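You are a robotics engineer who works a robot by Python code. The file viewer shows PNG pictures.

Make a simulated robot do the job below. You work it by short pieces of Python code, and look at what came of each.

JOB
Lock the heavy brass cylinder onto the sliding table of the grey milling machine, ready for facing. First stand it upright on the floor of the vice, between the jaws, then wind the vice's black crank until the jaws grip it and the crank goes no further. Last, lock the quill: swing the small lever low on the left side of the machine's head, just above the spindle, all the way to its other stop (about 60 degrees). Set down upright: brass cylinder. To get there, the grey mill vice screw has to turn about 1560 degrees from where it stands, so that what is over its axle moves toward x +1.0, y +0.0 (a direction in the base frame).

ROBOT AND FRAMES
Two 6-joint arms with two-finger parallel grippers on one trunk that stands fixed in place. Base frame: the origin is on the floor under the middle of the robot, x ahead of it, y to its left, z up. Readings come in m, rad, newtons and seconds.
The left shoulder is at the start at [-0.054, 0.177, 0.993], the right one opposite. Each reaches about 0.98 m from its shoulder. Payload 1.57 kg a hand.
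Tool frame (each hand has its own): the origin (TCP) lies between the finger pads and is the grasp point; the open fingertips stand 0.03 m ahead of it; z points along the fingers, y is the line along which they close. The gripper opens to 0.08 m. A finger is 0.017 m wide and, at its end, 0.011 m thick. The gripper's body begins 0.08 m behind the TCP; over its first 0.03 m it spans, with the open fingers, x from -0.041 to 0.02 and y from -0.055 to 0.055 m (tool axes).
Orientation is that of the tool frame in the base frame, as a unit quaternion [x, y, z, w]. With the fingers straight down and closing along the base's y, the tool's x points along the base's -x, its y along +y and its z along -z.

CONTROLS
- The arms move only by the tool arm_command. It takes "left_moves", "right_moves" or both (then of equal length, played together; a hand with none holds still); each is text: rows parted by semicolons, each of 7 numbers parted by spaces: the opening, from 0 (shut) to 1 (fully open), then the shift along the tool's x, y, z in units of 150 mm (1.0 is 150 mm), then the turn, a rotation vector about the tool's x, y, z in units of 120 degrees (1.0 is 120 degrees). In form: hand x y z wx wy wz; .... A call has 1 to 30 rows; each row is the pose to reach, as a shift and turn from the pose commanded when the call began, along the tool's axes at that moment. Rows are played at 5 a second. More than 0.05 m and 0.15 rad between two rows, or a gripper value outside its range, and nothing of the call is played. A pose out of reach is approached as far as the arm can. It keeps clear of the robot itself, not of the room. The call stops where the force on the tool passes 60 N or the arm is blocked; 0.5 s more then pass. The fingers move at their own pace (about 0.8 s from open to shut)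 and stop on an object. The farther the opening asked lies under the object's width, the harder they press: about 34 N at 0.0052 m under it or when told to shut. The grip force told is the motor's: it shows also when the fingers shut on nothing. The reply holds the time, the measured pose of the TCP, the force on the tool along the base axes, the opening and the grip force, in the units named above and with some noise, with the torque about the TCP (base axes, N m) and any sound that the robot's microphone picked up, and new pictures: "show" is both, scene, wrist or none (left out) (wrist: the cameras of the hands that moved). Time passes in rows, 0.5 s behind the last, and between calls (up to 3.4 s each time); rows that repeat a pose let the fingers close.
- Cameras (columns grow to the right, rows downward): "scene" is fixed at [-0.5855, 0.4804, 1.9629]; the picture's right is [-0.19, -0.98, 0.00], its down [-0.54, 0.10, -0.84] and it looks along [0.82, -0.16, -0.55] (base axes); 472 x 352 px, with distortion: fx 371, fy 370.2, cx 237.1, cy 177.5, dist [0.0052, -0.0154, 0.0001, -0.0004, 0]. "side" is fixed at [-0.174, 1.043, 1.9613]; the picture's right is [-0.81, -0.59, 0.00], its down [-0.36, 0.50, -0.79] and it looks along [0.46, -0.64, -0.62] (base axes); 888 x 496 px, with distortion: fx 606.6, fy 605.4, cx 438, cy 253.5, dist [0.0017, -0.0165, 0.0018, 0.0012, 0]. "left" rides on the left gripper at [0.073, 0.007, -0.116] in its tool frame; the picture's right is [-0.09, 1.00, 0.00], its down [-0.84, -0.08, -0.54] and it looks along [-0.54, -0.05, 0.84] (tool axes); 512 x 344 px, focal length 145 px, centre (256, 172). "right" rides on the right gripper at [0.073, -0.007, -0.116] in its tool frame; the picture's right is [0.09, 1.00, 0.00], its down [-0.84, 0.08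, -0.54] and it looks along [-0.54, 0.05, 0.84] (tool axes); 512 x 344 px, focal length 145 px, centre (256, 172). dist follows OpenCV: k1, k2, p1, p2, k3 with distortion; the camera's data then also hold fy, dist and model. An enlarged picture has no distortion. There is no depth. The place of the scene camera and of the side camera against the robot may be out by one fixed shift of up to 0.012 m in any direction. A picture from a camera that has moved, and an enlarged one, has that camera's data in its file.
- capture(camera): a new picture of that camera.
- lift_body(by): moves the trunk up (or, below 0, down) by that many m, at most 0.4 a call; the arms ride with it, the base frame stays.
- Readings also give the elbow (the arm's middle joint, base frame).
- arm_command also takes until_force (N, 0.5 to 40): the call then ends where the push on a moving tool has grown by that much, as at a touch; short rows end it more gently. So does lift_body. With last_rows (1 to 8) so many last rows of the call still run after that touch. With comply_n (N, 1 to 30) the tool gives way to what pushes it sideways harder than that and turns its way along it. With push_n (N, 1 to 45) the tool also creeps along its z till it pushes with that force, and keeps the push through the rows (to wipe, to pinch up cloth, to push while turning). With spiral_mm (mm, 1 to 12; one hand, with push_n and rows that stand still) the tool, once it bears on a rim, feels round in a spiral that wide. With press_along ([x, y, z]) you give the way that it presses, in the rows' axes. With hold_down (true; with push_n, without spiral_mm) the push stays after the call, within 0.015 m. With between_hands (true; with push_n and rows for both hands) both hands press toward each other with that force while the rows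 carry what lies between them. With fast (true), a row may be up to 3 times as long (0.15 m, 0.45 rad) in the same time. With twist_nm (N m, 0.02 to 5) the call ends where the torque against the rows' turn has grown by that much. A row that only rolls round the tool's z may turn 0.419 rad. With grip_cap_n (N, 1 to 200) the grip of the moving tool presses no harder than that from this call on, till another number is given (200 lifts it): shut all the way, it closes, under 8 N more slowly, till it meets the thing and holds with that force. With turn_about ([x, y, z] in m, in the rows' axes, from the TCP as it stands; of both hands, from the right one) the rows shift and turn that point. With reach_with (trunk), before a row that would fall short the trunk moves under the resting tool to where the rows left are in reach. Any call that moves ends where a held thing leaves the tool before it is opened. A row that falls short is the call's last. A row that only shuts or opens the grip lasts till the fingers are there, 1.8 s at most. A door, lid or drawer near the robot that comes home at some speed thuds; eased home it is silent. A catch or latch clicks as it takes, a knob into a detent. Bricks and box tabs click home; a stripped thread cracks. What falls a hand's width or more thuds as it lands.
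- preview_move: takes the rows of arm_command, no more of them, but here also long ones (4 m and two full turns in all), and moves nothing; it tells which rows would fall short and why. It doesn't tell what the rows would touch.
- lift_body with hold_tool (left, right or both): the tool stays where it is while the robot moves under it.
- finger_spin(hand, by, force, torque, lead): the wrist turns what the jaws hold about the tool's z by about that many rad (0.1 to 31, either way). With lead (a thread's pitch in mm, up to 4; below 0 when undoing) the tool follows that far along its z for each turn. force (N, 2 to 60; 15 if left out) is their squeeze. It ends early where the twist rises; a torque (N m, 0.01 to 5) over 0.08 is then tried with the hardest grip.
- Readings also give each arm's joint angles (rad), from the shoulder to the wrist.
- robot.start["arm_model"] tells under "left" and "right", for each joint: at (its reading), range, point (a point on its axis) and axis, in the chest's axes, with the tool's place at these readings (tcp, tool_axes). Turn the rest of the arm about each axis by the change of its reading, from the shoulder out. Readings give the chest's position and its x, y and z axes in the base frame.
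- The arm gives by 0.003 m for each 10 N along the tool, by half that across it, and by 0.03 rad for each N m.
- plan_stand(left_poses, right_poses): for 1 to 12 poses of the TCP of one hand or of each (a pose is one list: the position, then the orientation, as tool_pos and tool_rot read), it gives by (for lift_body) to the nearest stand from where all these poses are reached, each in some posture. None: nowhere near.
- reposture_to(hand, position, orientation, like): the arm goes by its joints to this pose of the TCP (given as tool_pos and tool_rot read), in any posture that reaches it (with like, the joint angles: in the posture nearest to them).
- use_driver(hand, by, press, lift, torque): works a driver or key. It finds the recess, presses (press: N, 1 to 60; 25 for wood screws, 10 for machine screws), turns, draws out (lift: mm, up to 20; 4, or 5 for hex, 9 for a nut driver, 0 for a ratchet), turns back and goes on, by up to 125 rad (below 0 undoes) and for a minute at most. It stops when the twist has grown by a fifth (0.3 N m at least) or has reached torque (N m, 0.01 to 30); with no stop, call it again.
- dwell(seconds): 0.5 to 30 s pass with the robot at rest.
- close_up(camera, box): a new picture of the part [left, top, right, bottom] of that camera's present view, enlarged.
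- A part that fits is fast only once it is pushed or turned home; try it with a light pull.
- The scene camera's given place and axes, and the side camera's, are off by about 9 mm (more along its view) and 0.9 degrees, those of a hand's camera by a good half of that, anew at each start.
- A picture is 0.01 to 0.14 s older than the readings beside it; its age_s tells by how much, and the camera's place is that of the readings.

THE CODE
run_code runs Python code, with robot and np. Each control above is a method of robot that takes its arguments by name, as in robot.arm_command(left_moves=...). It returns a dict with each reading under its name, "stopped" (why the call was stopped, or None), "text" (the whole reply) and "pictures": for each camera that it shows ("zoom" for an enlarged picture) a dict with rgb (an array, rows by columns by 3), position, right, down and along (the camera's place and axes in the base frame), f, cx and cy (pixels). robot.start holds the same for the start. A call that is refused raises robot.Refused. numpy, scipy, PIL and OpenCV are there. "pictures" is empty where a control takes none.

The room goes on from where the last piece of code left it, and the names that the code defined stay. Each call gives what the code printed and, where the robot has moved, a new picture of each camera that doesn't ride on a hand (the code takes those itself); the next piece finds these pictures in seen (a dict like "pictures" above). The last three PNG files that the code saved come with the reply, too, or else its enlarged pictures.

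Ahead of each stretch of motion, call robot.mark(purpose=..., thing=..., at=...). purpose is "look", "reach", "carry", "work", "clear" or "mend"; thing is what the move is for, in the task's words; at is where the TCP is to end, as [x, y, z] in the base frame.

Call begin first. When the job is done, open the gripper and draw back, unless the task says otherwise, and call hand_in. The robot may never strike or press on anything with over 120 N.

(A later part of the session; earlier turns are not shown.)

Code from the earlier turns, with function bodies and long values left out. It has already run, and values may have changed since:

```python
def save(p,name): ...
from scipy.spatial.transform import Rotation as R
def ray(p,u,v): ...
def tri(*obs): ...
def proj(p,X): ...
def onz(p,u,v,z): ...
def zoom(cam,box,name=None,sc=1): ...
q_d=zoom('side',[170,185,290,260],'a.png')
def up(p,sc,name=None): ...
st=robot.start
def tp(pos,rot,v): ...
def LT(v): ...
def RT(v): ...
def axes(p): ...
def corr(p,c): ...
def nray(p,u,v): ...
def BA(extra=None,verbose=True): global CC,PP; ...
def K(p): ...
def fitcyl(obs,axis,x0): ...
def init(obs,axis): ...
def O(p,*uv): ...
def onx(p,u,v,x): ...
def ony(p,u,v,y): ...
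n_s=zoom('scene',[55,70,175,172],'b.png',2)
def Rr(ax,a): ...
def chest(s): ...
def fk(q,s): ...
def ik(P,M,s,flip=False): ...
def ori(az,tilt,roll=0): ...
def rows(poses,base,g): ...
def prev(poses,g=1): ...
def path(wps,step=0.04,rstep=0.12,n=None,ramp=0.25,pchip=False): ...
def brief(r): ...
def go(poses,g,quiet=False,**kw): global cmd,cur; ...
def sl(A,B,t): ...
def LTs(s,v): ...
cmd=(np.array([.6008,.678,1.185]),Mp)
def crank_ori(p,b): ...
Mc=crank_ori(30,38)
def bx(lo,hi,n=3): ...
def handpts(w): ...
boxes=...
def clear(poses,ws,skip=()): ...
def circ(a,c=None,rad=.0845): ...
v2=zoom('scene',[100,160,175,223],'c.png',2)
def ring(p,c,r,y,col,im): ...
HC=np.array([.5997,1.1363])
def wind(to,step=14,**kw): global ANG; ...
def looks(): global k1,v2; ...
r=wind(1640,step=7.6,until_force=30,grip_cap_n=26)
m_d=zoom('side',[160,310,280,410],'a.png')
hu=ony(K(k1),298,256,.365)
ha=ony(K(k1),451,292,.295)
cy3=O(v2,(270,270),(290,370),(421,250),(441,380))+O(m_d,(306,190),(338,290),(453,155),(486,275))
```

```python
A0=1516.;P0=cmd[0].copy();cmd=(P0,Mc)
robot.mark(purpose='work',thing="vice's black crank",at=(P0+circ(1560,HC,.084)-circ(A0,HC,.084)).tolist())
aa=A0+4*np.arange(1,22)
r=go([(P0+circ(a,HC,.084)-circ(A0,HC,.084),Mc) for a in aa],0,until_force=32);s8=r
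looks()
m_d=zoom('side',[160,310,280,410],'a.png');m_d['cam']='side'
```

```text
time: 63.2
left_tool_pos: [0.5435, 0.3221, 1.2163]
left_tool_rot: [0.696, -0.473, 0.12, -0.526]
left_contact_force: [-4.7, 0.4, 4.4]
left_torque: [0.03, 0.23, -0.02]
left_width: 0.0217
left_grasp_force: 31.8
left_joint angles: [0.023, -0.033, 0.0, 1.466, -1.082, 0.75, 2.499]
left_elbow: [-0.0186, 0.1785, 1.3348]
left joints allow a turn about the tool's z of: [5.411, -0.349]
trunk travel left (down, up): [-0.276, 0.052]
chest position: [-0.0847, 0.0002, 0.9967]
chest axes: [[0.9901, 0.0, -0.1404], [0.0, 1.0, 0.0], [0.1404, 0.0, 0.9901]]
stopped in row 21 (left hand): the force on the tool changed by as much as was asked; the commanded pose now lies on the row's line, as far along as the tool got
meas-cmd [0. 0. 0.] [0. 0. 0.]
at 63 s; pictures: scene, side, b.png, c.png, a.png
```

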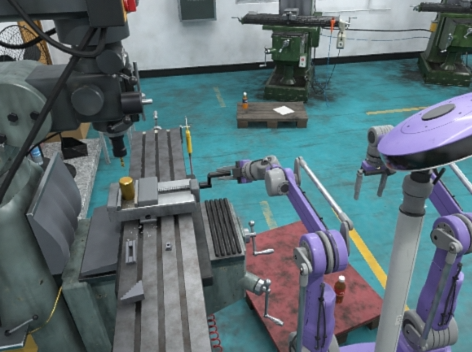

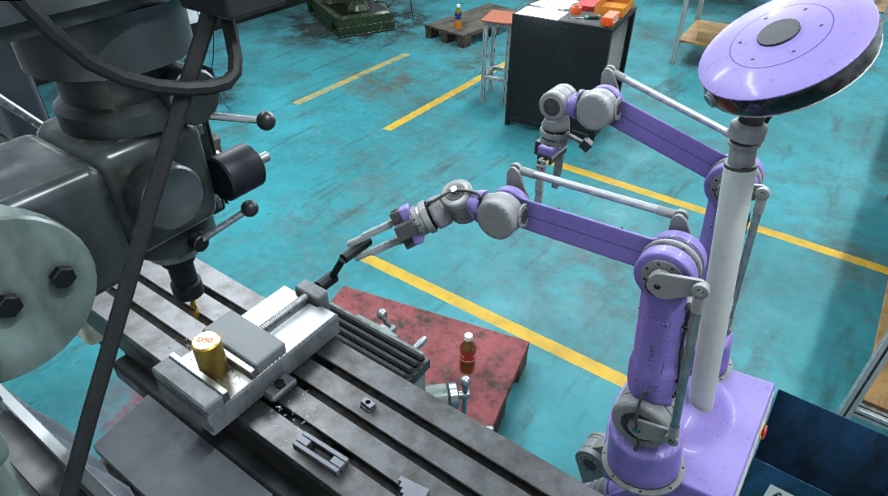

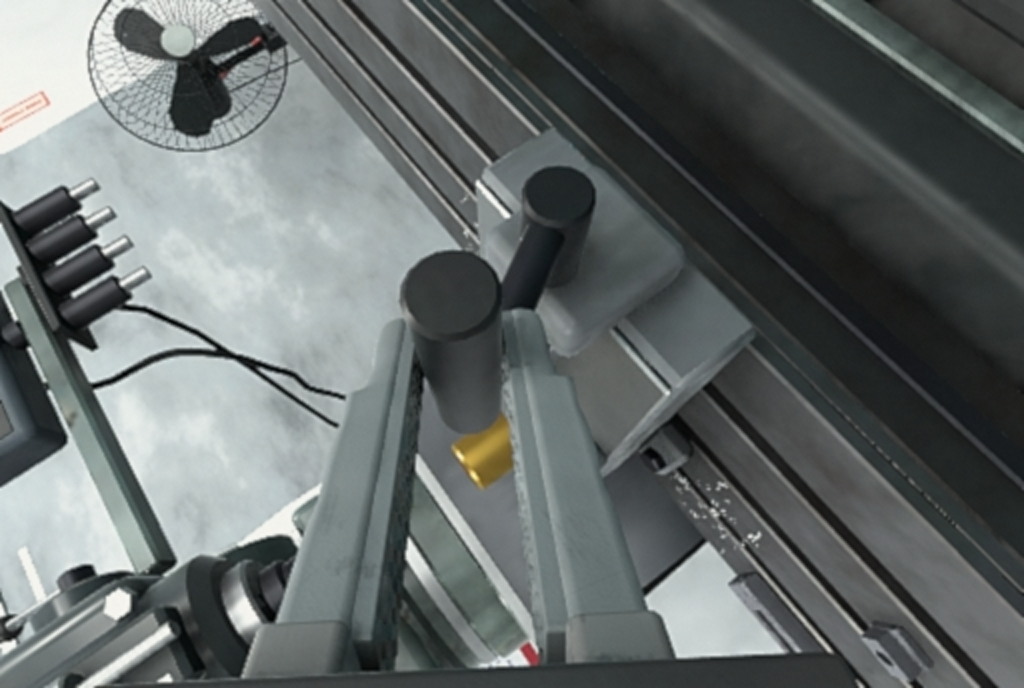

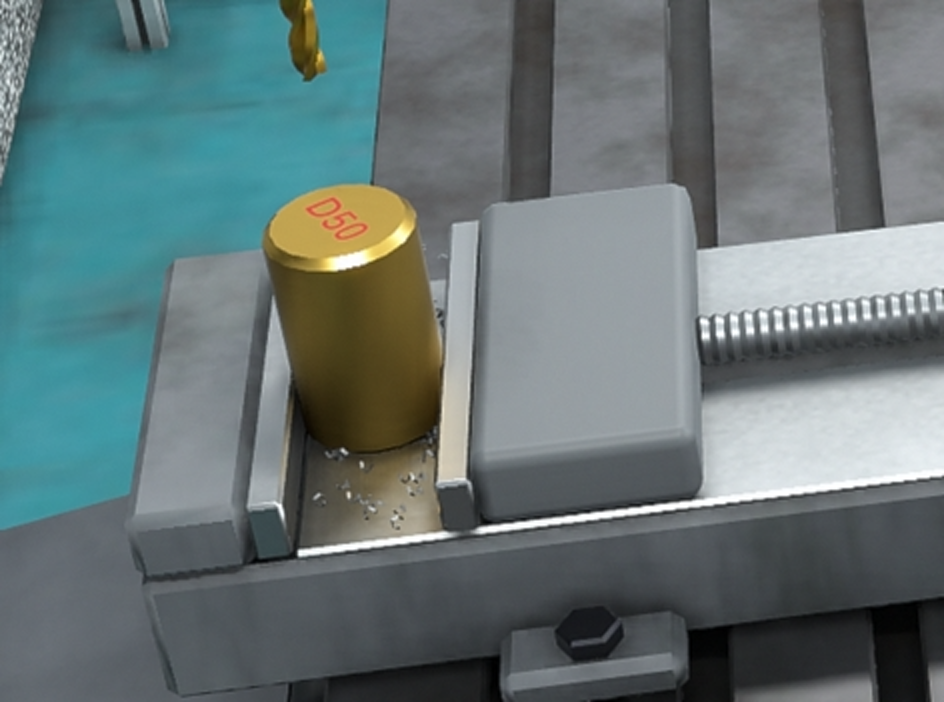

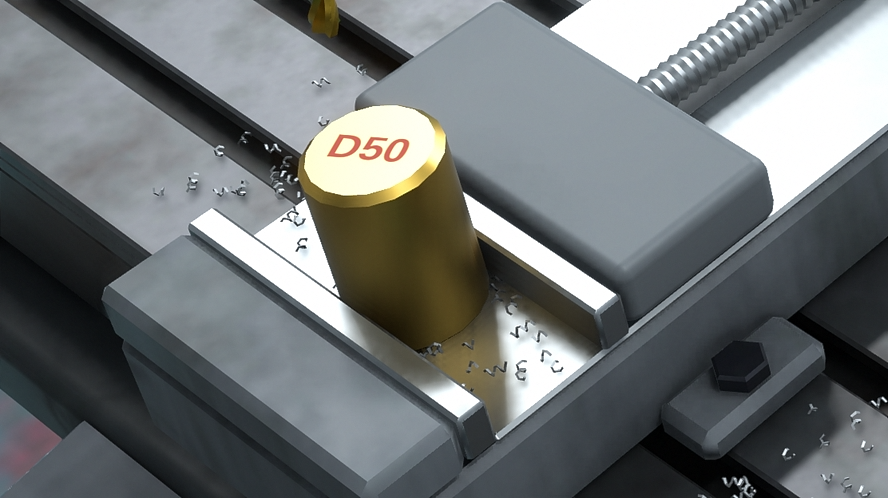

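```python
def crank_angle(hub_uv,han_uv):
    hu=ony(K(k1),*hub_uv,.365);ha=ony(K(k1),*han_uv,.295);a=np.degrees(np.arctan2(-(ha-hu)[0],-(ha-hu)[2]));print(hu,ha,np.hypot(*(ha-hu)[[0,2]]),a);return a
A1=1440+crank_angle((558,193),(451,292))
kd1=zoom('side',[300,225,400,305],'b1.png');kd1['cam']='side'
P0,M0=cmd[0].copy(),cmd[1].copy()
robot.mark(purpose='work',thing="vice's black crank",at=(P0+circ(A1+4,HC,.084)-circ(A1,HC,.084)).tolist())
aa=A1+2*np.arange(1,15)
r=go([(P0+circ(a,HC,.084)-circ(A1,HC,.084),M0) for a in aa],0,until_force=36);s9=r
k1=zoom('left',[150,70,390,250],'b.png',2);k1['cam']='left'
kd2=zoom('side',[300,225,400,305],'b2.png');kd2['cam']='side'
```

```text
[0.5987 0.365  1.1361] [0.5542 0.295  1.2081] 0.08464791308366355 148.28183026891014
time: 65.1
left_tool_pos: [0.5483, 0.3223, 1.2192]
left_tool_rot: [0.697, -0.472, 0.119, -0.526]
left_contact_force: [-2.6, 0.5, 3.1]
left_torque: [0.0, 0.18, -0.07]
left_width: 0.0216
left_grasp_force: 31.3
left_joint angles: [0.023, -0.021, 0.0, 1.457, -1.08, 0.756, 2.501]
left_elbow: [-0.0131, 0.175, 1.3366]
left joints allow a turn about the tool's z of: [5.411, -0.349]
trunk travel left (down, up): [-0.276, 0.052]
chest position: [-0.0847, 0.0002, 0.9968]
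chest axes: [[0.9901, -0.0001, -0.1402], [0.0001, 1.0, 0.0], [0.1402, 0.0, 0.9901]]
stopped in row 7 (left hand): the force on the tool changed by as much as was asked; the commanded pose now lies on the row's line, as far along as the tool got
meas-cmd [0. 0. 0.] [0. 0. 0.]
at 65 s; pictures: scene, side, b1.png, b.png, b2.png
```

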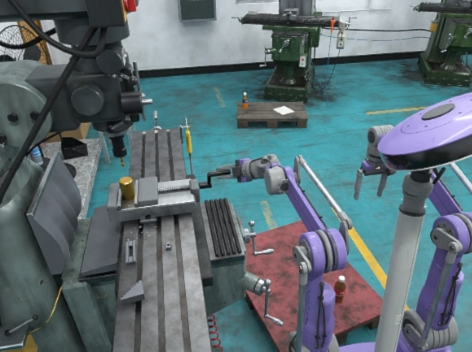

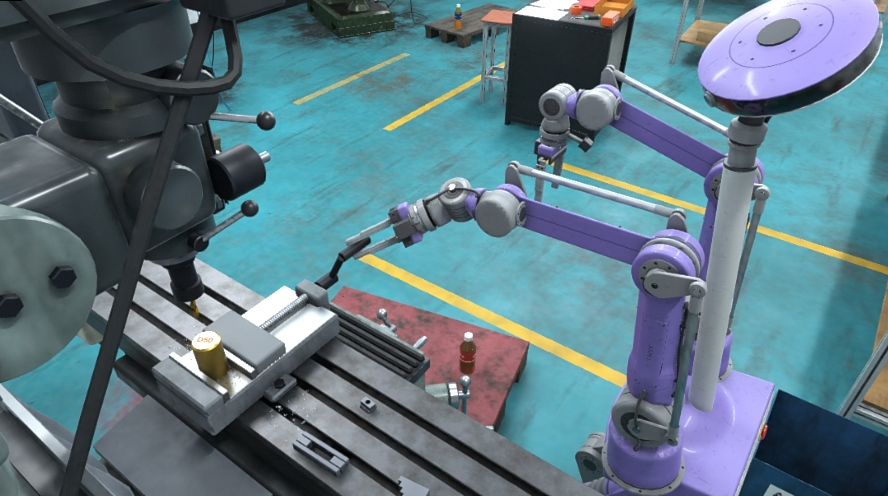

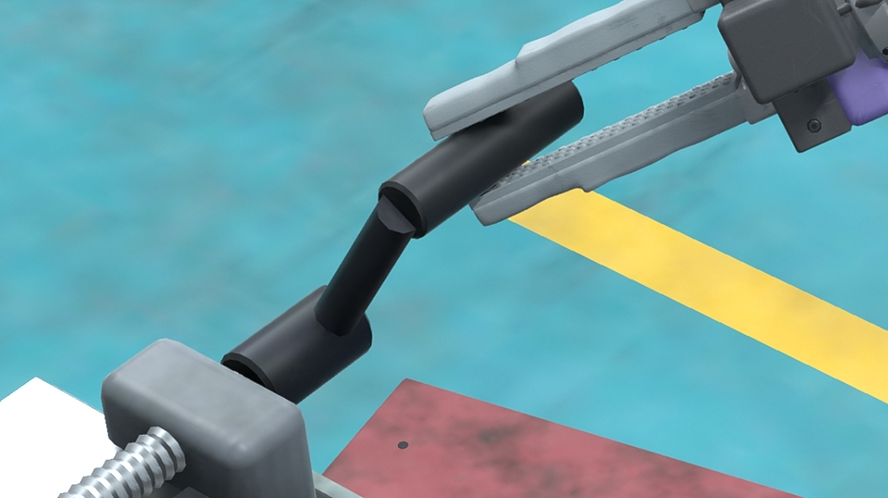

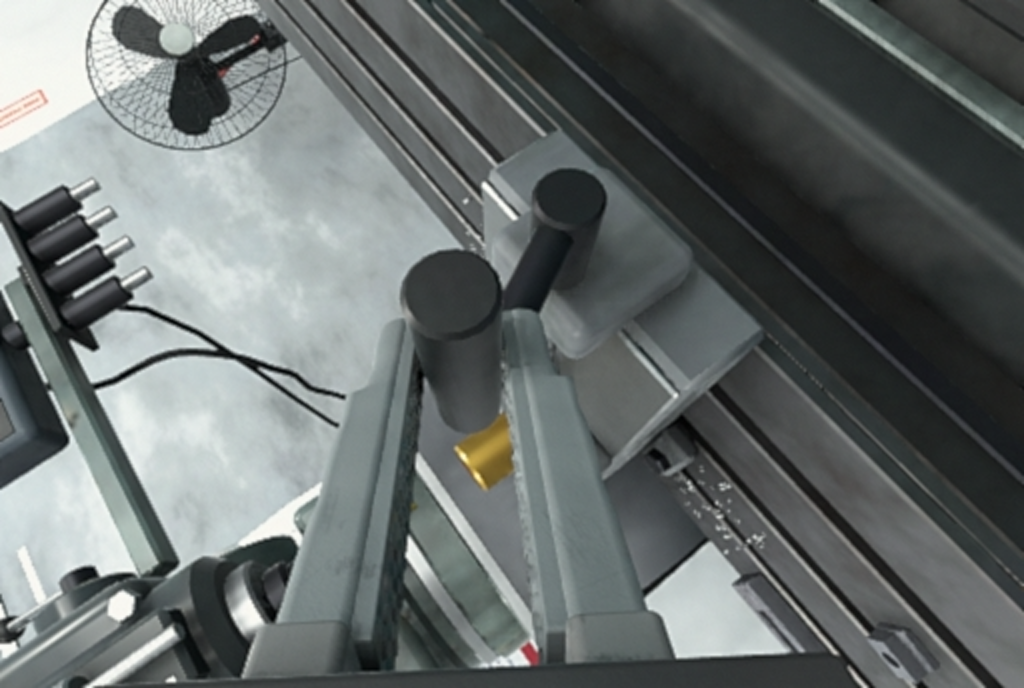

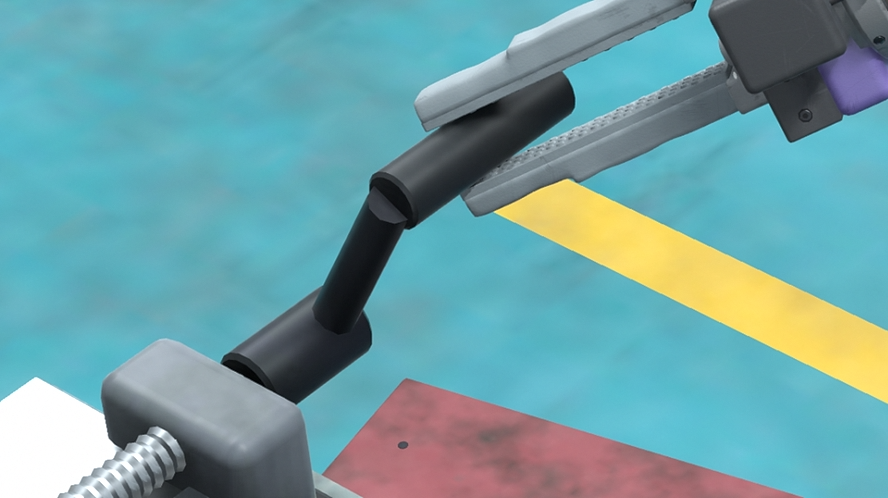

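```python
A2=1440+crank_angle((569,196),(451,291))
u_d=zoom('side',[150,110,290,255],'a.png');u_d['cam']='side'
u_s=zoom('scene',[85,75,165,135],'b.png',2);u_s['cam']='scene'
u_l=zoom('left',[20,170,260,330],'c.png',2);u_l['cam']='left'
print(proj(K(u_l),PP['ball']),proj(K(u_l),PP['lhub']))
```

```text
[0.5994 0.365  1.1358] [0.559  0.295  1.2104] 0.08481384339950632 151.5319237974667
[730.0805 553.0704] [802.2624 397.0696]
at 65 s; pictures: a.png, b.png, c.png
```

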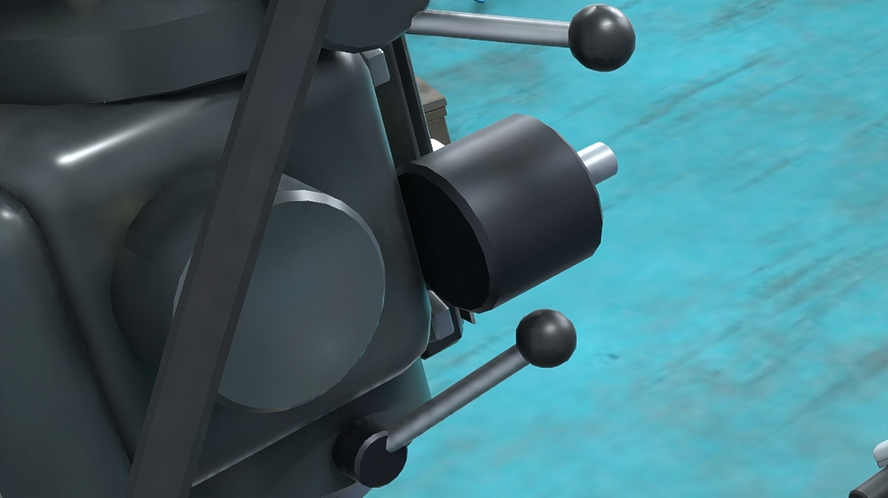

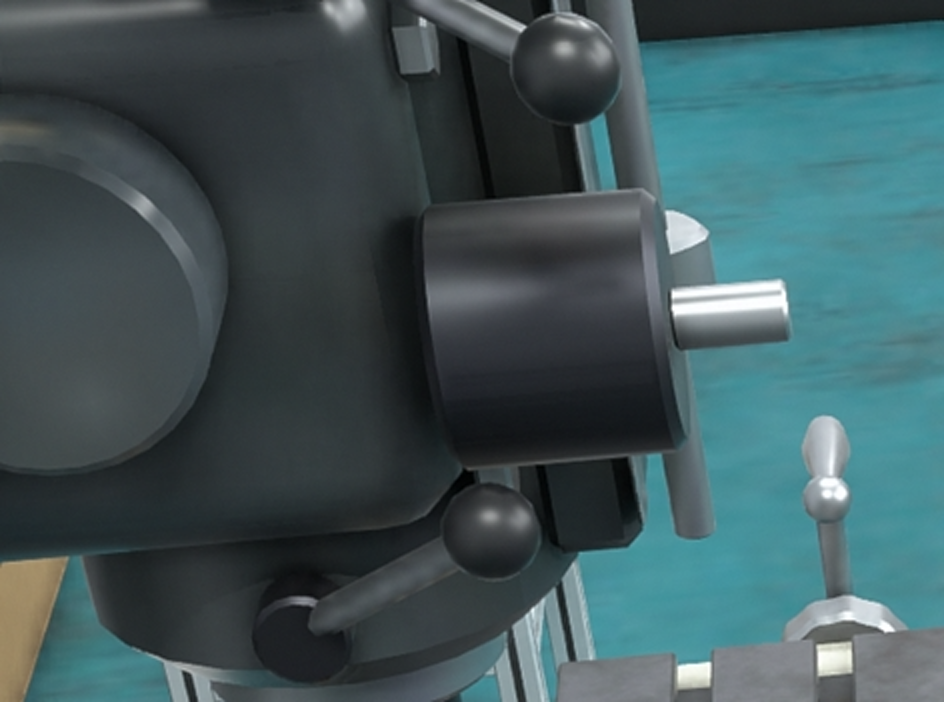

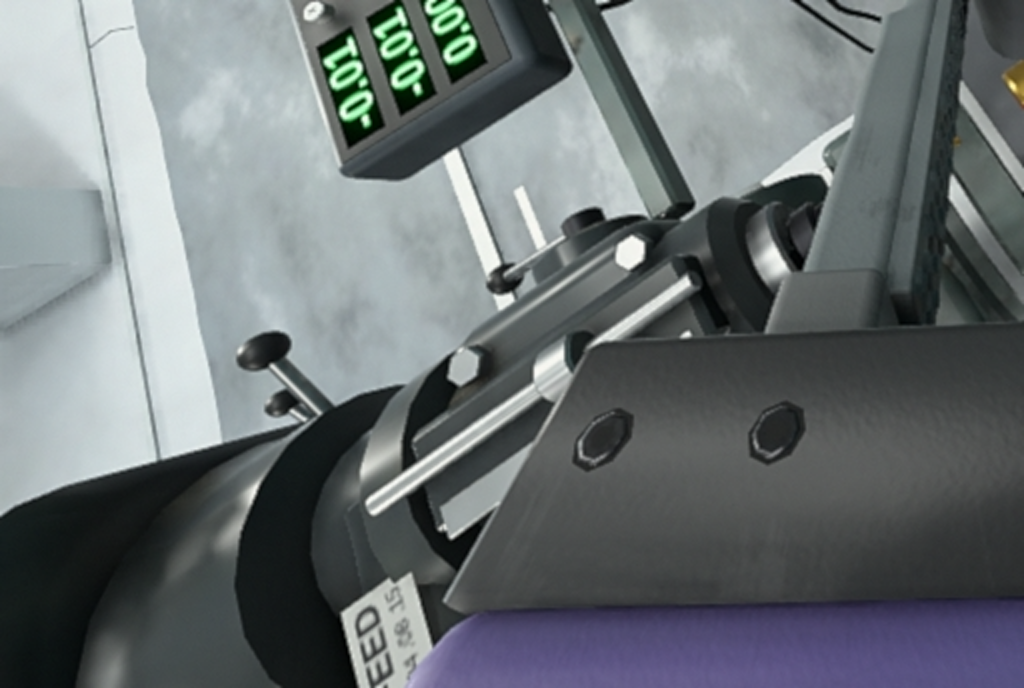

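```python
dr=O(u_s,(435,204),(635,188),(475,467),(670,451))+O(u_d,(420,161),(515,116),(500,306),(590,257))
DR,r_=fitcyl(dr,[0,1,0],init(dr,[0,1,0])[:2]+[.035]);print('drum',DR,r_)
print('drum ends',onx(K(u_s),428,340,DR[0]-DR[2]),onx(K(u_s),668,320,DR[0]-DR[2]),onx(K(u_s),790,310,DR[0]))
B,e=tri((K(u_s),490,531),(K(u_d),547,339));print('ball',B,e,PP['ball'],'dia',117/q_d['f']*((B-K(q_d)['position'])@K(q_d)['along']))
LH,e=tri((K(u_s),302,641),(K(u_d),382,461));print('hub',LH,e,PP['lhub'])
print('head corner',tri((K(u_s),425,505),(K(u_d),415,355)))
print('boss',tri((K(n_s),276,215),(K(u_d),281,300)))
```

```text
drum [0.5104 1.5333 0.0333] [ 0.4  0.4  0.1  0.5 -0.4 -0.3 -0.3 -0.4]
drum ends [0.4771 0.6268 1.5461] [0.4771 0.5678 1.546 ] [0.5104 0.5391 1.5328]
ball [0.47   0.62   1.4962] [0.0001734047050741945, 0.0001734047050741279] [0.4706 0.6199 1.496 ] dia 0.025080067788129955
hub [0.5168 0.6801 1.4487] [0.00018964925536250072, 0.00018964925536271086] [0.5163 0.68   1.4485]
head corner (array([0.5323, 0.6438, 1.4772]), [0.0007749267124729006, 0.0007749267124728933])
boss (array([0.4782, 0.7207, 1.5632]), [5.454608115691697e-05, 5.454608115664409e-05])
at 65 s; pictures: none, as the robot has not moved
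```

```python
t_s=zoom('scene',[0,0,200,230],'a.png',2);t_s['cam']='scene'
t_d=zoom('side',[0,0,400,496],'b.png');t_d['cam']='side'
```

```text
at 65 s; pictures: a.png, b.png
```

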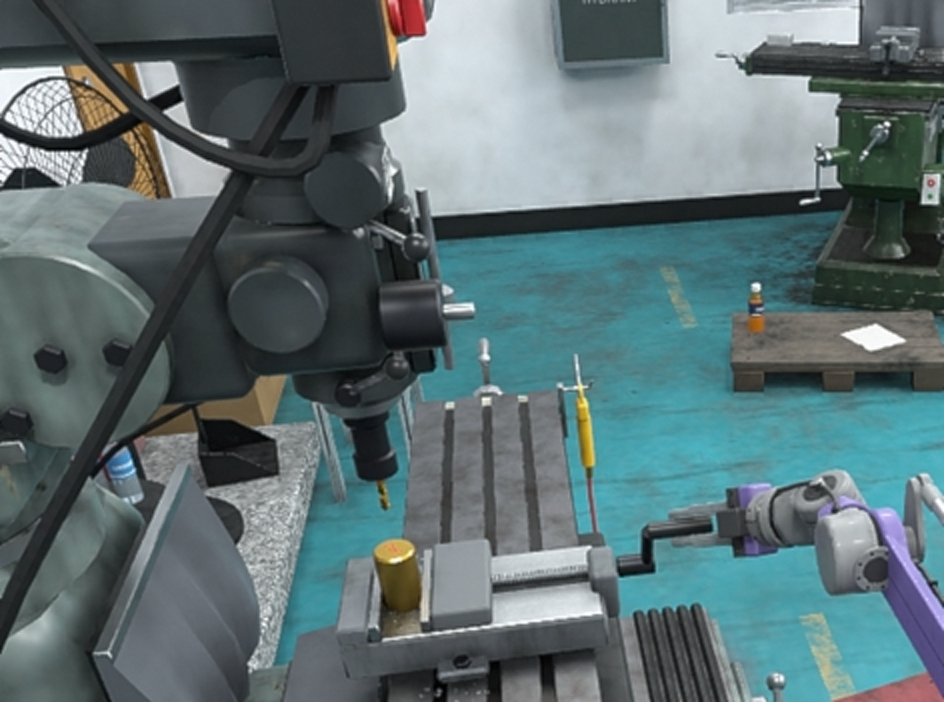

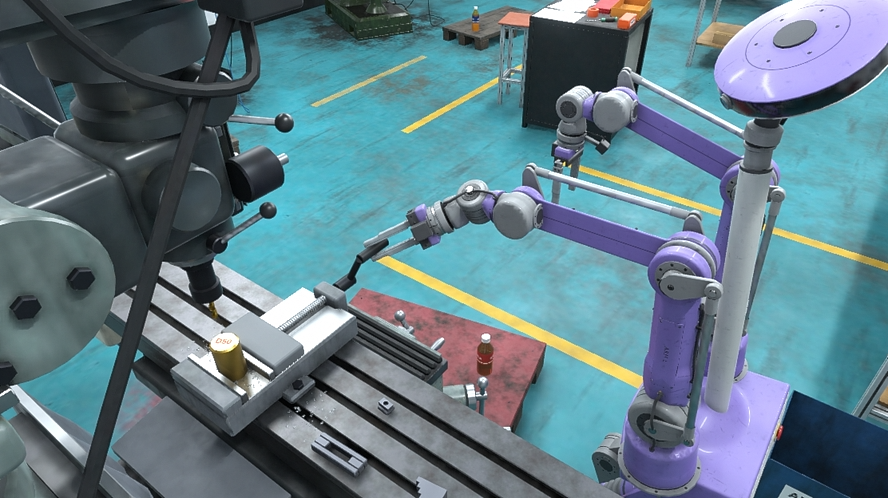

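```python
sd_=np.array([(225,20),(200,100),(175,185),(150,270),(125,360),(103,440),(90,497)]);tt=np.linspace(0,6,200);cs=np.c_[np.interp(tt,range(7),sd_[:,0]),np.interp(tt,range(7),sd_[:,1])]
Ks,Kd=K(t_s),K(t_d)
for uv in[(295,92),(235,190),(180,285),(125,385),(60,505)]:
    print(min((tri((Ks,*uv),(Kd,*c)) for c in cs),key=lambda x:x[1][0]))
print('loop',tri((Ks,300,166),(Kd,243,85)))
B=np.array([.4703,.620,1.4961]);LH=np.array([.5166,.680,1.4486])
def dcyl(X,c,ax,r,lo,hi):
    idx=[i for i in range(3) if i!=ax];a=np.linalg.norm(X[:,idx]-c,axis=1)-r;b=np.maximum(lo-X[:,ax],X[:,ax]-hi)
    return np.hypot(np.maximum(a,0),np.maximum(b,0))+np.minimum(np.maximum(a,b),0)
def fingers(w): return np.vstack([bx([-.0085,s*w/2,-.02],[.0085,s*(w/2+.011),.03],7) for s in(1,-1)])
def headclear(P,M,w):
    X=P+np.vstack([fingers(w),handpts(w)[128:]])@M.T
    return min(dcyl(X,DR[:2],1,DR[2],.566,.629).min(),dcyl(X,[.721,1.562],0,.047,.478,.55).min(),dcyl(X,[.599,.681],2,.07,1.42,1.5).min(),dcyl(X,DR[:2],1,.009,.538,.57).min())
res=[]
for az in range(0,81,10):
  for tilt in(-30,-20,-10,0,10):
    for roll in range(-180,180,15):
        M=ori(az,tilt,roll);P=B-M[:,2]*.02
        q,d=ik(P,M,st);c=min(headclear(P,M,.025),headclear(P,M,.042))
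        t0=abs(M[:,1]@[0,.62,.79]);t1=abs(M[:,1]@[0,-.37,.93])
        if d<.64 and c>.006 and t0>.6: res.append((round(c,4),az,tilt,roll,round(t0,2),round(t1,2),round(d,3),q.round(2)))
for x in sorted(res,key=lambda x:-x[0]):
    if -180<x[3]<=0: print(*x)
```

```text
(array([0.4319, 0.6526, 1.764 ]), [0.00048465921705346285, 0.0004846592170540115])
(array([0.4191, 0.7151, 1.6929]), [0.0003912464719495968, 0.00039124647194985614])
(array([0.4091, 0.7772, 1.6179]), [0.00047134244605916267, 0.00047134244605906374])
(array([0.3989, 0.8438, 1.5352]), [0.0004012264579914747, 0.0004012264579913047])
(array([0.384 , 0.9265, 1.4314]), [0.0005513513363815379, 0.0005513513363813372])
loop (array([0.4081, 0.6577, 1.7099]), [0.0015376558696622794, 0.0015376558696622415])
0.0111 70 -10 -135 0.63 0.6 0.617 [ 0.53  0.22  0.    0.95 -1.9   0.74 -1.97]
0.0109 60 -10 -135 0.7 0.56 0.601 [ 0.62  0.14  0.    0.99 -2.08  0.51 -1.77]
0.0106 10 -30 -135 0.88 0.33 0.572 [1.   0.24 0.   1.28 2.4  0.99 0.28]
0.0105 60 0 -135 0.78 0.53 0.633 [ 0.62  0.22  0.    0.8  -1.74  0.44 -2.08]
0.0102 0 -30 0 0.62 0.37 0.591 [ 1.04  0.33  0.    1.25  2.31  1.16 -1.92]
0.0101 0 -30 -165 0.78 0.15 0.591 [1.04 0.33 0.   1.25 2.31 1.16 0.96]
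0.0101 0 -30 -150 0.88 0.08 0.591 [1.04 0.33 0.   1.25 2.31 1.16 0.7 ]
0.0101 0 -30 -135 0.92 0.31 0.591 [1.04 0.33 0.   1.25 2.31 1.16 0.44]
0.0101 0 -30 -120 0.9 0.51 0.591 [1.04 0.33 0.   1.25 2.31 1.16 0.18]
0.0101 0 -30 -105 0.82 0.68 0.591 [ 1.04  0.33  0.    1.25  2.31  1.16 -0.08]
0.0101 0 -30 -90 0.68 0.81 0.591 [ 1.04  0.33  0.    1.25  2.31  1.16 -0.35]
0.01 10 -30 -120 0.85 0.54 0.572 [1.   0.24 0.   1.28 2.4  0.99 0.02]
0.0099 20 -30 -120 0.79 0.58 0.557 [ 0.94  0.16  0.    1.29  2.54  0.83 -0.19]
0.0098 20 -30 -135 0.82 0.37 0.557 [0.94 0.16 0.   1.29 2.54 0.83 0.07]
0.0098 30 -30 -120 0.73 0.62 0.549 [ 0.87  0.11  0.    1.29  2.77  0.7  -0.49]
0.0098 40 -30 -120 0.66 0.66 0.546 [ 0.79  0.09  0.    1.29  3.1   0.63 -0.89]
0.0097 10 -30 -150 0.84 0.1 0.572 [1.   0.24 0.   1.28 2.4  0.99 0.55]
0.0097 50 -10 -135 0.77 0.51 0.591 [ 0.71  0.09  0.    1.01 -2.54  0.32 -1.3 ]
0.0097 80 -10 -120 0.64 0.82 0.638 [ 0.47  0.36  0.    0.87 -1.81  0.97 -2.34]
0.0096 40 -20 -135 0.76 0.48 0.562 [ 0.8   0.07  0.    1.17  3.01  0.46 -0.54]
0.0094 10 -30 -105 0.77 0.71 0.572 [ 1.    0.24  0.    1.28  2.4   0.99 -0.24]
0.0094 30 -20 -135 0.83 0.44 0.565 [ 0.89  0.09  0.    1.18  2.57  0.57 -0.05]
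0.0094 40 0 -150 0.81 0.22 0.619 [0.83 0.15 0.   0.86 2.3  0.16 0.42]
0.0093 50 -20 -135 0.69 0.52 0.566 [ 0.71  0.07  0.    1.16 -2.72  0.48 -1.13]
0.0093 60 -20 -135 0.61 0.56 0.576 [ 0.62  0.12  0.    1.14 -2.34  0.62 -1.56]
0.0091 0 -20 0 0.62 0.37 0.61 [ 1.08  0.34  0.    1.13  2.12  1.14 -1.82]
0.009 50 0 -150 0.74 0.26 0.623 [ 0.72  0.17  0.    0.84 -2.1   0.18 -1.47]
0.009 50 0 -135 0.84 0.49 0.623 [ 0.72  0.17  0.    0.84 -2.1   0.18 -1.73]
0.009 60 0 -150 0.66 0.3 0.633 [ 0.62  0.22  0.    0.8  -1.74  0.44 -1.82]
0.0089 10 -20 -150 0.88 0.13 0.589 [1.04 0.23 0.   1.17 2.19 0.95 0.68]
0.0089 30 0 -150 0.86 0.19 0.621 [0.93 0.18 0.   0.87 1.88 0.42 0.84]
0.0088 10 -30 -90 0.63 0.84 0.572 [ 1.    0.24  0.    1.28  2.4   0.99 -0.5 ]
0.0088 20 -20 -150 0.84 0.16 0.574 [0.97 0.15 0.   1.18 2.32 0.75 0.51]
0.0088 30 -30 -135 0.75 0.41 0.549 [ 0.87  0.11  0.    1.29  2.77  0.7  -0.23]
0.0088 30 -10 -150 0.83 0.2 0.59 [0.91 0.11 0.   1.04 2.27 0.47 0.48]
0.0087 10 -10 -165 0.79 0.11 0.614 [1.06 0.26 0.   1.02 1.97 0.92 1.09]
0.0087 20 -30 -105 0.71 0.75 0.557 [ 0.94  0.16  0.    1.29  2.54  0.83 -0.45]
0.0087 20 -20 -135 0.89 0.4 0.574 [0.97 0.15 0.   1.18 2.32 0.75 0.25]
0.0087 70 -10 -120 0.69 0.78 0.617 [ 0.53  0.22  0.    0.95 -1.9   0.74 -2.23]
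0.0086 40 -10 -135 0.84 0.48 0.587 [ 0.81  0.08  0.    1.03  2.83  0.3  -0.36]
0.0086 60 -20 -120 0.64 0.76 0.576 [ 0.62  0.12  0.    1.14 -2.34  0.62 -1.82]
0.0085 10 -20 -165 0.77 0.12 0.589 [1.04 0.23 0.   1.17 2.19 0.95 0.95]
0.0084 0 -10 0 0.62 0.37 0.634 [ 1.11  0.4   0.    0.96  1.92  1.13 -1.72]
0.0084 20 -10 -150 0.88 0.17 0.599 [1.   0.17 0.   1.04 2.06 0.7  0.71]
0.0083 0 -20 -165 0.79 0.13 0.61 [1.08 0.34 0.   1.13 2.12 1.14 1.06]
0.0082 20 -30 -150 0.79 0.13 0.557 [0.94 0.16 0.   1.29 2.54 0.83 0.33]
0.0082 40 -30 -135 0.68 0.45 0.546 [ 0.79  0.09  0.    1.29  3.1   0.63 -0.62]
0.0082 50 -20 -120 0.7 0.72 0.566 [ 0.71  0.07  0.    1.16 -2.72  0.48 -1.4 ]
0.0081 10 -20 -135 0.93 0.38 0.589 [1.04 0.23 0.   1.17 2.19 0.95 0.42]
0.0081 30 -30 -105 0.65 0.78 0.549 [ 0.87  0.11  0.    1.29  2.77  0.7  -0.75]
0.0081 40 -10 -150 0.77 0.23 0.587 [ 0.81  0.08  0.    1.03  2.83  0.3  -0.1 ]
0.008 10 -30 -165 0.75 0.14 0.572 [1.   0.24 0.   1.28 2.4  0.99 0.81]
0.008 20 0 -165 0.77 0.1 0.63 [1.01 0.25 0.   0.86 1.79 0.67 1.19]
0.0078 30 -20 -150 0.78 0.19 0.565 [0.89 0.09 0.   1.18 2.57 0.57 0.21]
0.0078 40 -20 -120 0.76 0.69 0.562 [ 0.8   0.07  0.    1.17  3.01  0.46 -0.8 ]
0.0078 60 -10 -120 0.75 0.75 0.601 [ 0.62  0.14  0.    0.99 -2.08  0.51 -2.04]
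0.0077 30 -10 -135 0.89 0.44 0.59 [0.91 0.11 0.   1.04 2.27 0.47 0.22]
0.0077 50 -10 -150 0.69 0.28 0.591 [ 0.71  0.09  0.    1.01 -2.54  0.32 -1.03]
0.0076 0 -20 -150 0.91 0.12 0.61 [1.08 0.34 0.   1.13 2.12 1.14 0.8 ]
0.0076 30 -20 -120 0.82 0.65 0.565 [ 0.89  0.09  0.    1.18  2.57  0.57 -0.31]
0.0076 40 0 -135 0.89 0.46 0.619 [0.83 0.15 0.   0.86 2.3  0.16 0.16]
0.0076 60 -10 -150 0.61 0.33 0.601 [ 0.62  0.14  0.    0.99 -2.08  0.51 -1.51]
0.0075 20 -20 -120 0.87 0.62 0.574 [ 0.97  0.15  0.    1.18  2.32  0.75 -0.02]
0.0074 10 -20 -120 0.92 0.59 0.589 [1.04 0.23 0.   1.17 2.19 0.95 0.16]
0.0073 20 0 -150 0.9 0.16 0.63 [1.01 0.25 0.   0.86 1.79 0.67 0.93]
0.0072 60 0 -120 0.84 0.71 0.633 [ 0.62  0.22  0.    0.8  -1.74  0.44 -2.34]
0.0071 0 -20 -135 0.96 0.36 0.61 [1.08 0.34 0.   1.13 2.12 1.14 0.54]
0.0071 0 -20 -120 0.95 0.57 0.61 [1.08 0.34 0.   1.13 2.12 1.14 0.28]
0.0071 0 -20 -105 0.88 0.75 0.61 [1.08 0.34 0.   1.13 2.12 1.14 0.02]
0.0071 0 -20 -90 0.74 0.87 0.61 [ 1.08  0.34  0.    1.13  2.12  1.14 -0.25]
0.0071 0 -10 -165 0.8 0.12 0.634 [1.11 0.4  0.   0.96 1.92 1.13 1.16]
0.0071 20 -10 -165 0.75 0.09 0.599 [1.   0.17 0.   1.04 2.06 0.7  0.97]
0.007 10 -10 -150 0.91 0.15 0.614 [1.06 0.26 0.   1.02 1.97 0.92 0.82]
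0.007 40 -20 -150 0.71 0.23 0.562 [ 0.8   0.07  0.    1.17  3.01  0.46 -0.28]
0.007 50 -10 -120 0.8 0.72 0.591 [ 0.71  0.09  0.    1.01 -2.54  0.32 -1.56]
0.0069 30 -30 -150 0.73 0.17 0.549 [0.87 0.11 0.   1.29 2.77 0.7  0.03]
0.0067 20 -10 -135 0.94 0.42 0.599 [1.   0.17 0.   1.04 2.06 0.7  0.45]
0.0066 10 -20 -105 0.84 0.77 0.589 [ 1.04  0.23  0.    1.17  2.19  0.95 -0.1 ]
0.0066 30 0 -165 0.72 0.07 0.621 [0.93 0.18 0.   0.87 1.88 0.42 1.1 ]
0.0065 50 -20 -150 0.64 0.28 0.566 [ 0.71  0.07  0.    1.16 -2.72  0.48 -0.87]
0.0063 40 -10 -120 0.85 0.69 0.587 [ 0.81  0.08  0.    1.03  2.83  0.3  -0.62]
0.0062 20 -20 -105 0.8 0.8 0.574 [ 0.97  0.15  0.    1.18  2.32  0.75 -0.28]
0.0062 30 0 -135 0.94 0.43 0.621 [0.93 0.18 0.   0.87 1.88 0.42 0.57]
at 65 s; pictures: none, as the robot has not moved
```

```python
Ml=ori(13,-12,27);OFF=.020
Pl=B-Ml[:,2]*OFF;Plpre=Pl-Ml[:,2]*.05
rod=(LH+[.004,0,0]-B);rod/=np.linalg.norm(rod);print('rod in tool',Ml.T@rod,'tangent in tool',Ml.T@[0,-.62,-.79])
def swing(a,P=None,M=None):
    P=Pl if P is None else P;M=Ml if M is None else M
    A=Rr('x',np.radians(a));return (LH+A@(P-LH),A@M)
for a in range(0,76,15):
    P,M=swing(a);print(a,P,ik(P,M,st,True),round(headclear(P,M,.025),4),round(headclear(P,M,.044),4))
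Pback=cmd[0]-cmd[1][:,2]*.05
qa=ik(Pback,cmd[1],st)[0];qb=ik(Plpre,Ml,st,True)[0];print(qa,qb)
boxes['hub']=([.545,.294,1.12],[.614,.415,1.222])
def jpath(qa,qb,n,ramp=.25):
    t=np.linspace(0,1,1001);v=np.clip(np.minimum(t,1-t)/ramp,0,1);c=np.r_[0,np.cumsum((v[1:]+v[:-1])/2)];c/=c[-1]
    out=[]
    for s in np.interp(np.arange(1,n+1)/n,t,c):
        X,M=fk(qa+(qb-qa)*s,st);out.append((X[-1],M))
    return out
pj=jpath(qa,qb,18)
last=(Pback,cmd[1])
for P,M in pj:
    print(P,round(np.linalg.norm(P-last[0]),3),round(R.from_matrix(last[1].T@M).magnitude(),3),round(headclear(P,M,.044),3));last=(P,M)
print(clear(pj,.55))
print(prev([(Pback,cmd[1])]+pj+[swing(a) for a in range(0,76,15)],.55))
```

```text
rod in tool [0.8122 0.164  0.5598] tangent in tool [ 0.3884 -0.8759 -0.3007]
0 [0.4512 0.6156 1.4919] (array([ 1.041 ,  0.2222,  0.    ,  1.0583, -1.1052, -0.8608,  0.8168]), np.float64(0.6032629199285927)) 0.0081 0.0114
15 [0.4512 0.6066 1.4738] (array([ 1.0381,  0.1947,  0.    ,  1.1667, -1.0631, -0.9306,  0.5399]), np.float64(0.5837060689485443)) 0.0155 0.0143
30 [0.4512 0.6026 1.4539] (array([ 1.044 ,  0.2014,  0.    ,  1.2552, -1.0507, -1.0138,  0.2856]), np.float64(0.5706433262553342)) 0.0275 0.0237
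45 [0.4512 0.6038 1.4337] (array([ 1.0572,  0.2365,  0.    ,  1.3214, -1.063 , -1.104 ,  0.0476]), np.float64(0.5654238725665899)) 0.0436 0.0377
60 [0.4512 0.6103 1.4145] (array([ 1.0759,  0.2944,  0.    ,  1.3604, -1.0949, -1.1953, -0.1809]), np.float64(0.5685970359123071)) 0.0618 0.0547
75 [0.4512 0.6215 1.3976] (array([ 1.0978,  0.3701,  0.    ,  1.3672, -1.1423, -1.2822, -0.406 ]), np.float64(0.5797898136639179)) 0.0614 0.0625
[-0.0615 -0.1182  0.      1.3983 -1.1216  0.8289  2.5561] [ 1.1216  0.0941  0.      1.1431 -1.1333 -0.9333  0.8619]
[0.517  0.2943 1.2415] 0.004 0.013 0.325
[0.5221 0.3035 1.246 ] 0.011 0.038 0.316
[0.5299 0.3191 1.2538] 0.019 0.065 0.3
[0.5388 0.3412 1.2654] 0.027 0.093 0.278
[0.5469 0.3692 1.281 ] 0.033 0.12 0.252
[0.5515 0.3981 1.2982] 0.034 0.128 0.225
[0.5522 0.4266 1.3163] 0.034 0.132 0.194
[0.549  0.4544 1.3351] 0.034 0.137 0.158
[0.5419 0.481  1.3545] 0.034 0.141 0.122
[0.531  0.5061 1.3741] 0.034 0.145 0.09
[0.5165 0.5293 1.3939] 0.034 0.149 0.064
[0.4984 0.5503 1.4134] 0.034 0.153 0.053
[0.4771 0.5688 1.4326] 0.034 0.157 0.056
[0.4534 0.5841 1.4506] 0.033 0.155 0.042
[0.4326 0.5943 1.4645] 0.027 0.126 0.042
[0.4168 0.6004 1.4741] 0.019 0.091 0.047
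[0.4069 0.6036 1.4797] 0.012 0.055 0.052
[0.4036 0.6046 1.4815] 0.004 0.018 0.054
{'vice': (0.096, 4), 'bear': (0.082, 4), 'table': (0.175, 3), 'saddle': (0.194, 0), 'cyl': (0.181, 8), 'mill': (0.137, 10), 'nut': (0.084, 11), 'quill': (0.022, 11), 'hub': (0.001, 3), 'knee': (0.235, 0), 'head': (0.029, 13), 'drum': (0.02, 14), 'rod': (0.04, 10)}
left hand would fall short: row 10, 11, 12, 13, 14, 15, 16, 17, 18, 19, 20, 21, 22, 23, 24, 25 (row 10: the arm can't take that pose from this posture; short by 0.02 m and 0.087 rad; another posture of the arm reaches the last pose; with reach_with the robot looks for a place from which the rows are in reach)
at 65 s; pictures: scene, side
```

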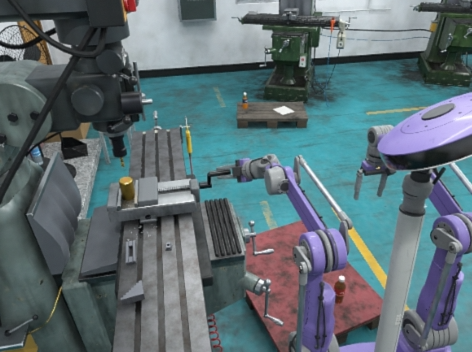

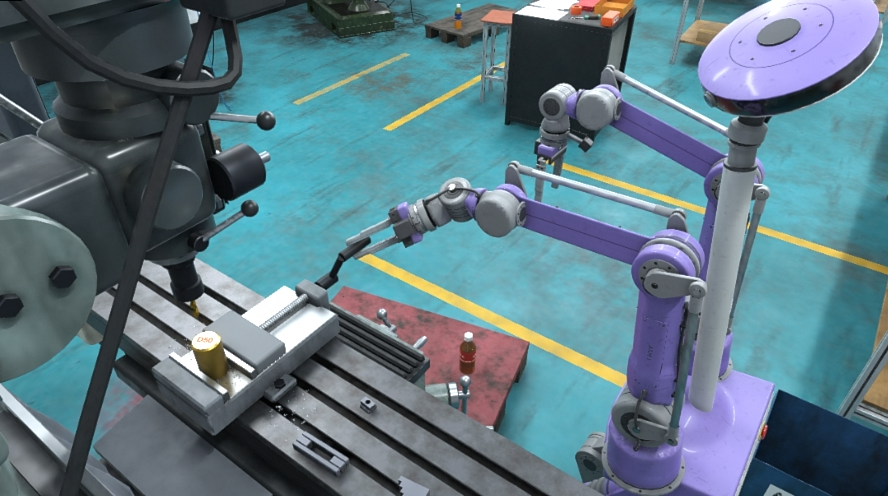

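```python
OFF=.021
def rodclear(P,M,Bc,rd):
    X=P+np.vstack([bx([-.0085,s*.0125,0],[.0085,s*.0235,.03],9) for s in(1,-1)])@M.T-Bc
    s=np.clip(X@rd,0,.09);return (np.linalg.norm(X-np.outer(s,rd),axis=1)-.0058).min()
for az in(55,60,65):
  for tilt in(-12,-6,0):
    for roll in(25,32,39,46):
        M=ori(az,tilt,roll);P=B-M[:,2]*OFF;q,d=ik(P,M,st)
        c=min(headclear(P-M[:,2]*k,M,w) for k in(0,.01,.02,.04) for w in(.025,.04))
        print(az,tilt,roll,'clear %.4f rod %.4f t.y %.2f d %.3f'%(c,rodclear(P,M,B,rod),M[:,1]@[0,.62,.79],d),q.round(2))
```

```text
55 -12 25 clear 0.0066 rod 0.0015 t.y 0.60 d 0.589 [ 0.66  0.1   0.    1.04 -2.31  0.43  1.95]
55 -12 32 clear 0.0083 rod 0.0004 t.y 0.66 d 0.589 [ 0.66  0.1   0.    1.04 -2.31  0.43  1.83]
55 -12 39 clear 0.0097 rod -0.0004 t.y 0.70 d 0.589 [ 0.66  0.1   0.    1.04 -2.31  0.43  1.71]
55 -12 46 clear 0.0109 rod -0.0012 t.y 0.73 d 0.589 [ 0.66  0.1   0.    1.04 -2.31  0.43  1.58]
55 -6 25 clear 0.0074 rod 0.0024 t.y 0.63 d 0.607 [ 0.66  0.13  0.    0.94 -2.12  0.36  1.77]
55 -6 32 clear 0.0090 rod 0.0016 t.y 0.69 d 0.607 [ 0.66  0.13  0.    0.94 -2.12  0.36  1.65]
55 -6 39 clear 0.0105 rod 0.0008 t.y 0.74 d 0.607 [ 0.66  0.13  0.    0.94 -2.12  0.36  1.52]
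55 -6 46 clear 0.0103 rod 0.0002 t.y 0.77 d 0.607 [ 0.66  0.13  0.    0.94 -2.12  0.36  1.4 ]
55 0 25 clear 0.0082 rod 0.0032 t.y 0.66 d 0.627 [ 0.67  0.19  0.    0.82 -1.84  0.31  1.51]
55 0 32 clear 0.0097 rod 0.0025 t.y 0.72 d 0.627 [ 0.67  0.19  0.    0.82 -1.84  0.31  1.39]
55 0 39 clear 0.0113 rod 0.0019 t.y 0.77 d 0.627 [ 0.67  0.19  0.    0.82 -1.84  0.31  1.27]
55 0 46 clear 0.0100 rod 0.0014 t.y 0.82 d 0.627 [ 0.67  0.19  0.    0.82 -1.84  0.31  1.14]
60 -12 25 clear 0.0065 rod 0.0004 t.y 0.56 d 0.595 [ 0.61  0.13  0.    1.02 -2.14  0.54  1.76]
60 -12 32 clear 0.0082 rod -0.0005 t.y 0.61 d 0.595 [ 0.61  0.13  0.    1.02 -2.14  0.54  1.64]
60 -12 39 clear 0.0097 rod -0.0012 t.y 0.66 d 0.595 [ 0.61  0.13  0.    1.02 -2.14  0.54  1.52]
60 -12 46 clear 0.0112 rod -0.0019 t.y 0.69 d 0.595 [ 0.61  0.13  0.    1.02 -2.14  0.54  1.4 ]
60 -6 25 clear 0.0073 rod 0.0014 t.y 0.59 d 0.613 [ 0.62  0.16  0.    0.92 -1.96  0.48  1.6 ]
60 -6 32 clear 0.0089 rod 0.0006 t.y 0.65 d 0.613 [ 0.62  0.16  0.    0.92 -1.96  0.48  1.48]
60 -6 39 clear 0.0105 rod -0.0000 t.y 0.70 d 0.613 [ 0.62  0.16  0.    0.92 -1.96  0.48  1.36]
60 -6 46 clear 0.0109 rod -0.0006 t.y 0.74 d 0.613 [ 0.62  0.16  0.    0.92 -1.96  0.48  1.24]
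60 0 25 clear 0.0081 rod 0.0023 t.y 0.61 d 0.632 [ 0.62  0.22  0.    0.8  -1.74  0.44  1.41]
60 0 32 clear 0.0097 rod 0.0017 t.y 0.68 d 0.632 [ 0.62  0.22  0.    0.8  -1.74  0.44  1.29]
60 0 39 clear 0.0113 rod 0.0011 t.y 0.74 d 0.632 [ 0.62  0.22  0.    0.8  -1.74  0.44  1.16]
60 0 46 clear 0.0106 rod 0.0007 t.y 0.78 d 0.632 [ 0.62  0.22  0.    0.8  -1.74  0.44  1.04]
65 -12 25 clear 0.0064 rod -0.0007 t.y 0.51 d 0.602 [ 0.57  0.16  0.    1.01 -2.03  0.65  1.64]
65 -12 32 clear 0.0083 rod -0.0014 t.y 0.57 d 0.602 [ 0.57  0.16  0.    1.01 -2.03  0.65  1.52]
65 -12 39 clear 0.0097 rod -0.0022 t.y 0.62 d 0.602 [ 0.57  0.16  0.    1.01 -2.03  0.65  1.4 ]
65 -12 46 clear 0.0113 rod -0.0026 t.y 0.65 d 0.602 [ 0.57  0.16  0.    1.01 -2.03  0.65  1.27]
65 -6 25 clear 0.0072 rod 0.0004 t.y 0.54 d 0.620 [ 0.57  0.2   0.    0.9  -1.86  0.6   1.51]
65 -6 32 clear 0.0090 rod -0.0003 t.y 0.61 d 0.620 [ 0.57  0.2   0.    0.9  -1.86  0.6   1.39]
65 -6 39 clear 0.0105 rod -0.0008 t.y 0.66 d 0.620 [ 0.57  0.2   0.    0.9  -1.86  0.6   1.26]
65 -6 46 clear 0.0115 rod -0.0013 t.y 0.70 d 0.620 [ 0.57  0.2   0.    0.9  -1.86  0.6   1.14]
65 0 25 clear 0.0081 rod 0.0013 t.y 0.57 d 0.639 [ 0.57  0.27  0.    0.77 -1.68  0.57  1.36]
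65 0 32 clear 0.0097 rod 0.0007 t.y 0.64 d 0.639 [ 0.57  0.27  0.    0.77 -1.68  0.57  1.23]
65 0 39 clear 0.0113 rod 0.0003 t.y 0.70 d 0.639 [ 0.57  0.27  0.    0.77 -1.68  0.57  1.11]
65 0 46 clear 0.0113 rod -0.0000 t.y 0.75 d 0.639 [ 0.57  0.27  0.    0.77 -1.68  0.57  0.99]
at 65 s; pictures: none, as the robot has not moved
```

```python
Ml=ori(57,0,42);Pl=B-Ml[:,2]*OFF;Plpre=Pl-Ml[:,2]*.045
def swing(a,dB=np.zeros(3)):
    A=Rr('x',np.radians(a));M=ori(57-a/30,-a/6,42+a*.55);Bc=LH+A@(B-LH)+dB
    return (Bc-M[:,2]*OFF,M)
for a in range(0,76,15):
    P,M=swing(a);A=Rr('x',np.radians(a));print(a,P,ik(P,M,st)[0].round(2),round(headclear(P,M,.025),4),round(headclear(P,M,.044),4),round(rodclear(P,M,P+M[:,2]*OFF,A@rod),4),round(M[:,1]@A@[0,.62,.79],2))
Pback=cmd[0]-cmd[1][:,2]*.05;Mb=cmd[1]
p5=path([(Pback,Mb),([.468,.345,1.335],sl(Mb,Ml,.33)),([.418,.475,1.462],sl(Mb,Ml,.85)),(Plpre,Ml)],step=.04)
print(len(p5),clear(p5,.55),min(headclear(P,M,.044) for P,M in p5))
for P,M in p5: print(P,ik(P,M,st)[0].round(2))
print(prev([(Pback,Mb)]+p5+[swing(a) for a in range(0,76,15)],.55))
```

```text
0 [0.4589 0.6024 1.4961] [ 0.65  0.2   0.    0.82 -1.79  0.36  1.16] 0.0111 0.0144 0.0014 0.78
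15 [0.4587 0.5923 1.478 ] [ 0.63  0.11  0.    0.95 -1.9   0.39  1.12] 0.0193 0.0193 0.0032 0.84
30 [0.4586 0.5869 1.4579] [ 0.61  0.05  0.    1.07 -2.    0.41  1.06] 0.0298 0.0271 0.005 0.88
45 [0.4585 0.5868 1.437 ] [ 0.61  0.02  0.    1.17 -2.1   0.43  1.01] 0.0443 0.039 0.0065 0.89
60 [0.4584 0.5919 1.4167] [ 0.62  0.01  0.    1.27 -2.2   0.44  0.97] 0.0606 0.0536 0.0054 0.88
75 [0.4584 0.6019 1.3984] [ 0.64  0.02  0.    1.36 -2.32  0.45  0.93] 0.0641 0.0664 0.0036 0.84
22 {'vice': (0.126, 2), 'bear': (0.117, 0), 'table': (0.185, 0), 'saddle': (0.195, 0), 'cyl': (0.29, 21), 'mill': (0.221, 21), 'nut': (0.141, 21), 'quill': (0.064, 21), 'hub': (0.018, 0), 'knee': (0.235, 0), 'head': (0.036, 21), 'drum': (0.006, 21), 'rod': (0.101, 21)} 0.02819560513649247
[0.5144 0.2922 1.2417] [-0.06 -0.12  0.    1.39 -1.12  0.83  2.55]
[0.5121 0.2951 1.2466] [-0.06 -0.12  0.    1.38 -1.13  0.84  2.52]
[0.5084 0.2998 1.2548] [-0.05 -0.12  0.    1.35 -1.13  0.85  2.47]
[0.5031 0.3065 1.2663] [-0.04 -0.13  0.    1.32 -1.14  0.86  2.4 ]
[0.4962 0.3149 1.2808] [-0.03 -0.13  0.    1.28 -1.16  0.88  2.32]
[0.4877 0.3248 1.2981] [-0.02 -0.14  0.    1.24 -1.18  0.89  2.22]
[0.4789 0.3344 1.3154] [-0.01 -0.15  0.    1.19 -1.2   0.91  2.12]
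[0.4696 0.3435 1.3322] [ 0.   -0.15  0.    1.15 -1.23  0.92  2.02]
[0.4599 0.3521 1.3486] [ 0.01 -0.16  0.    1.11 -1.26  0.93  1.92]
[0.4502 0.3606 1.3644] [ 0.03 -0.17  0.    1.08 -1.29  0.94  1.83]
[0.4409 0.3699 1.3798] [ 0.05 -0.18  0.    1.05 -1.33  0.93  1.73]
[0.4324 0.3807 1.3948] [ 0.07 -0.19  0.    1.02 -1.36  0.92  1.64]
[0.4252 0.3937 1.4095] [ 0.11 -0.2   0.    1.   -1.4   0.89  1.54]
[0.4198 0.4098 1.4239] [ 0.16 -0.2   0.    0.97 -1.44  0.85  1.45]
[0.4167 0.4298 1.4381] [ 0.23 -0.19  0.    0.95 -1.48  0.79  1.36]
[0.4163 0.4544 1.4522] [ 0.31 -0.16  0.    0.93 -1.52  0.71  1.28]
[0.4191 0.4838 1.4658] [ 0.4  -0.12  0.    0.91 -1.58  0.62  1.21]
[0.4238 0.5122 1.4771] [ 0.48 -0.07  0.    0.9  -1.63  0.54  1.16]
[0.4282 0.5351 1.4856] [ 0.54 -0.02  0.    0.88 -1.68  0.47  1.14]
[0.4316 0.5515 1.4914] [ 0.57  0.02  0.    0.87 -1.73  0.43  1.14]
[0.4337 0.5614 1.4949] [ 0.6   0.04  0.    0.86 -1.76  0.41  1.14]
[0.4344 0.5646 1.4961] [ 0.6   0.05  0.    0.86 -1.77  0.4   1.14]
every row is in reach
at 65 s; pictures: scene, side
```

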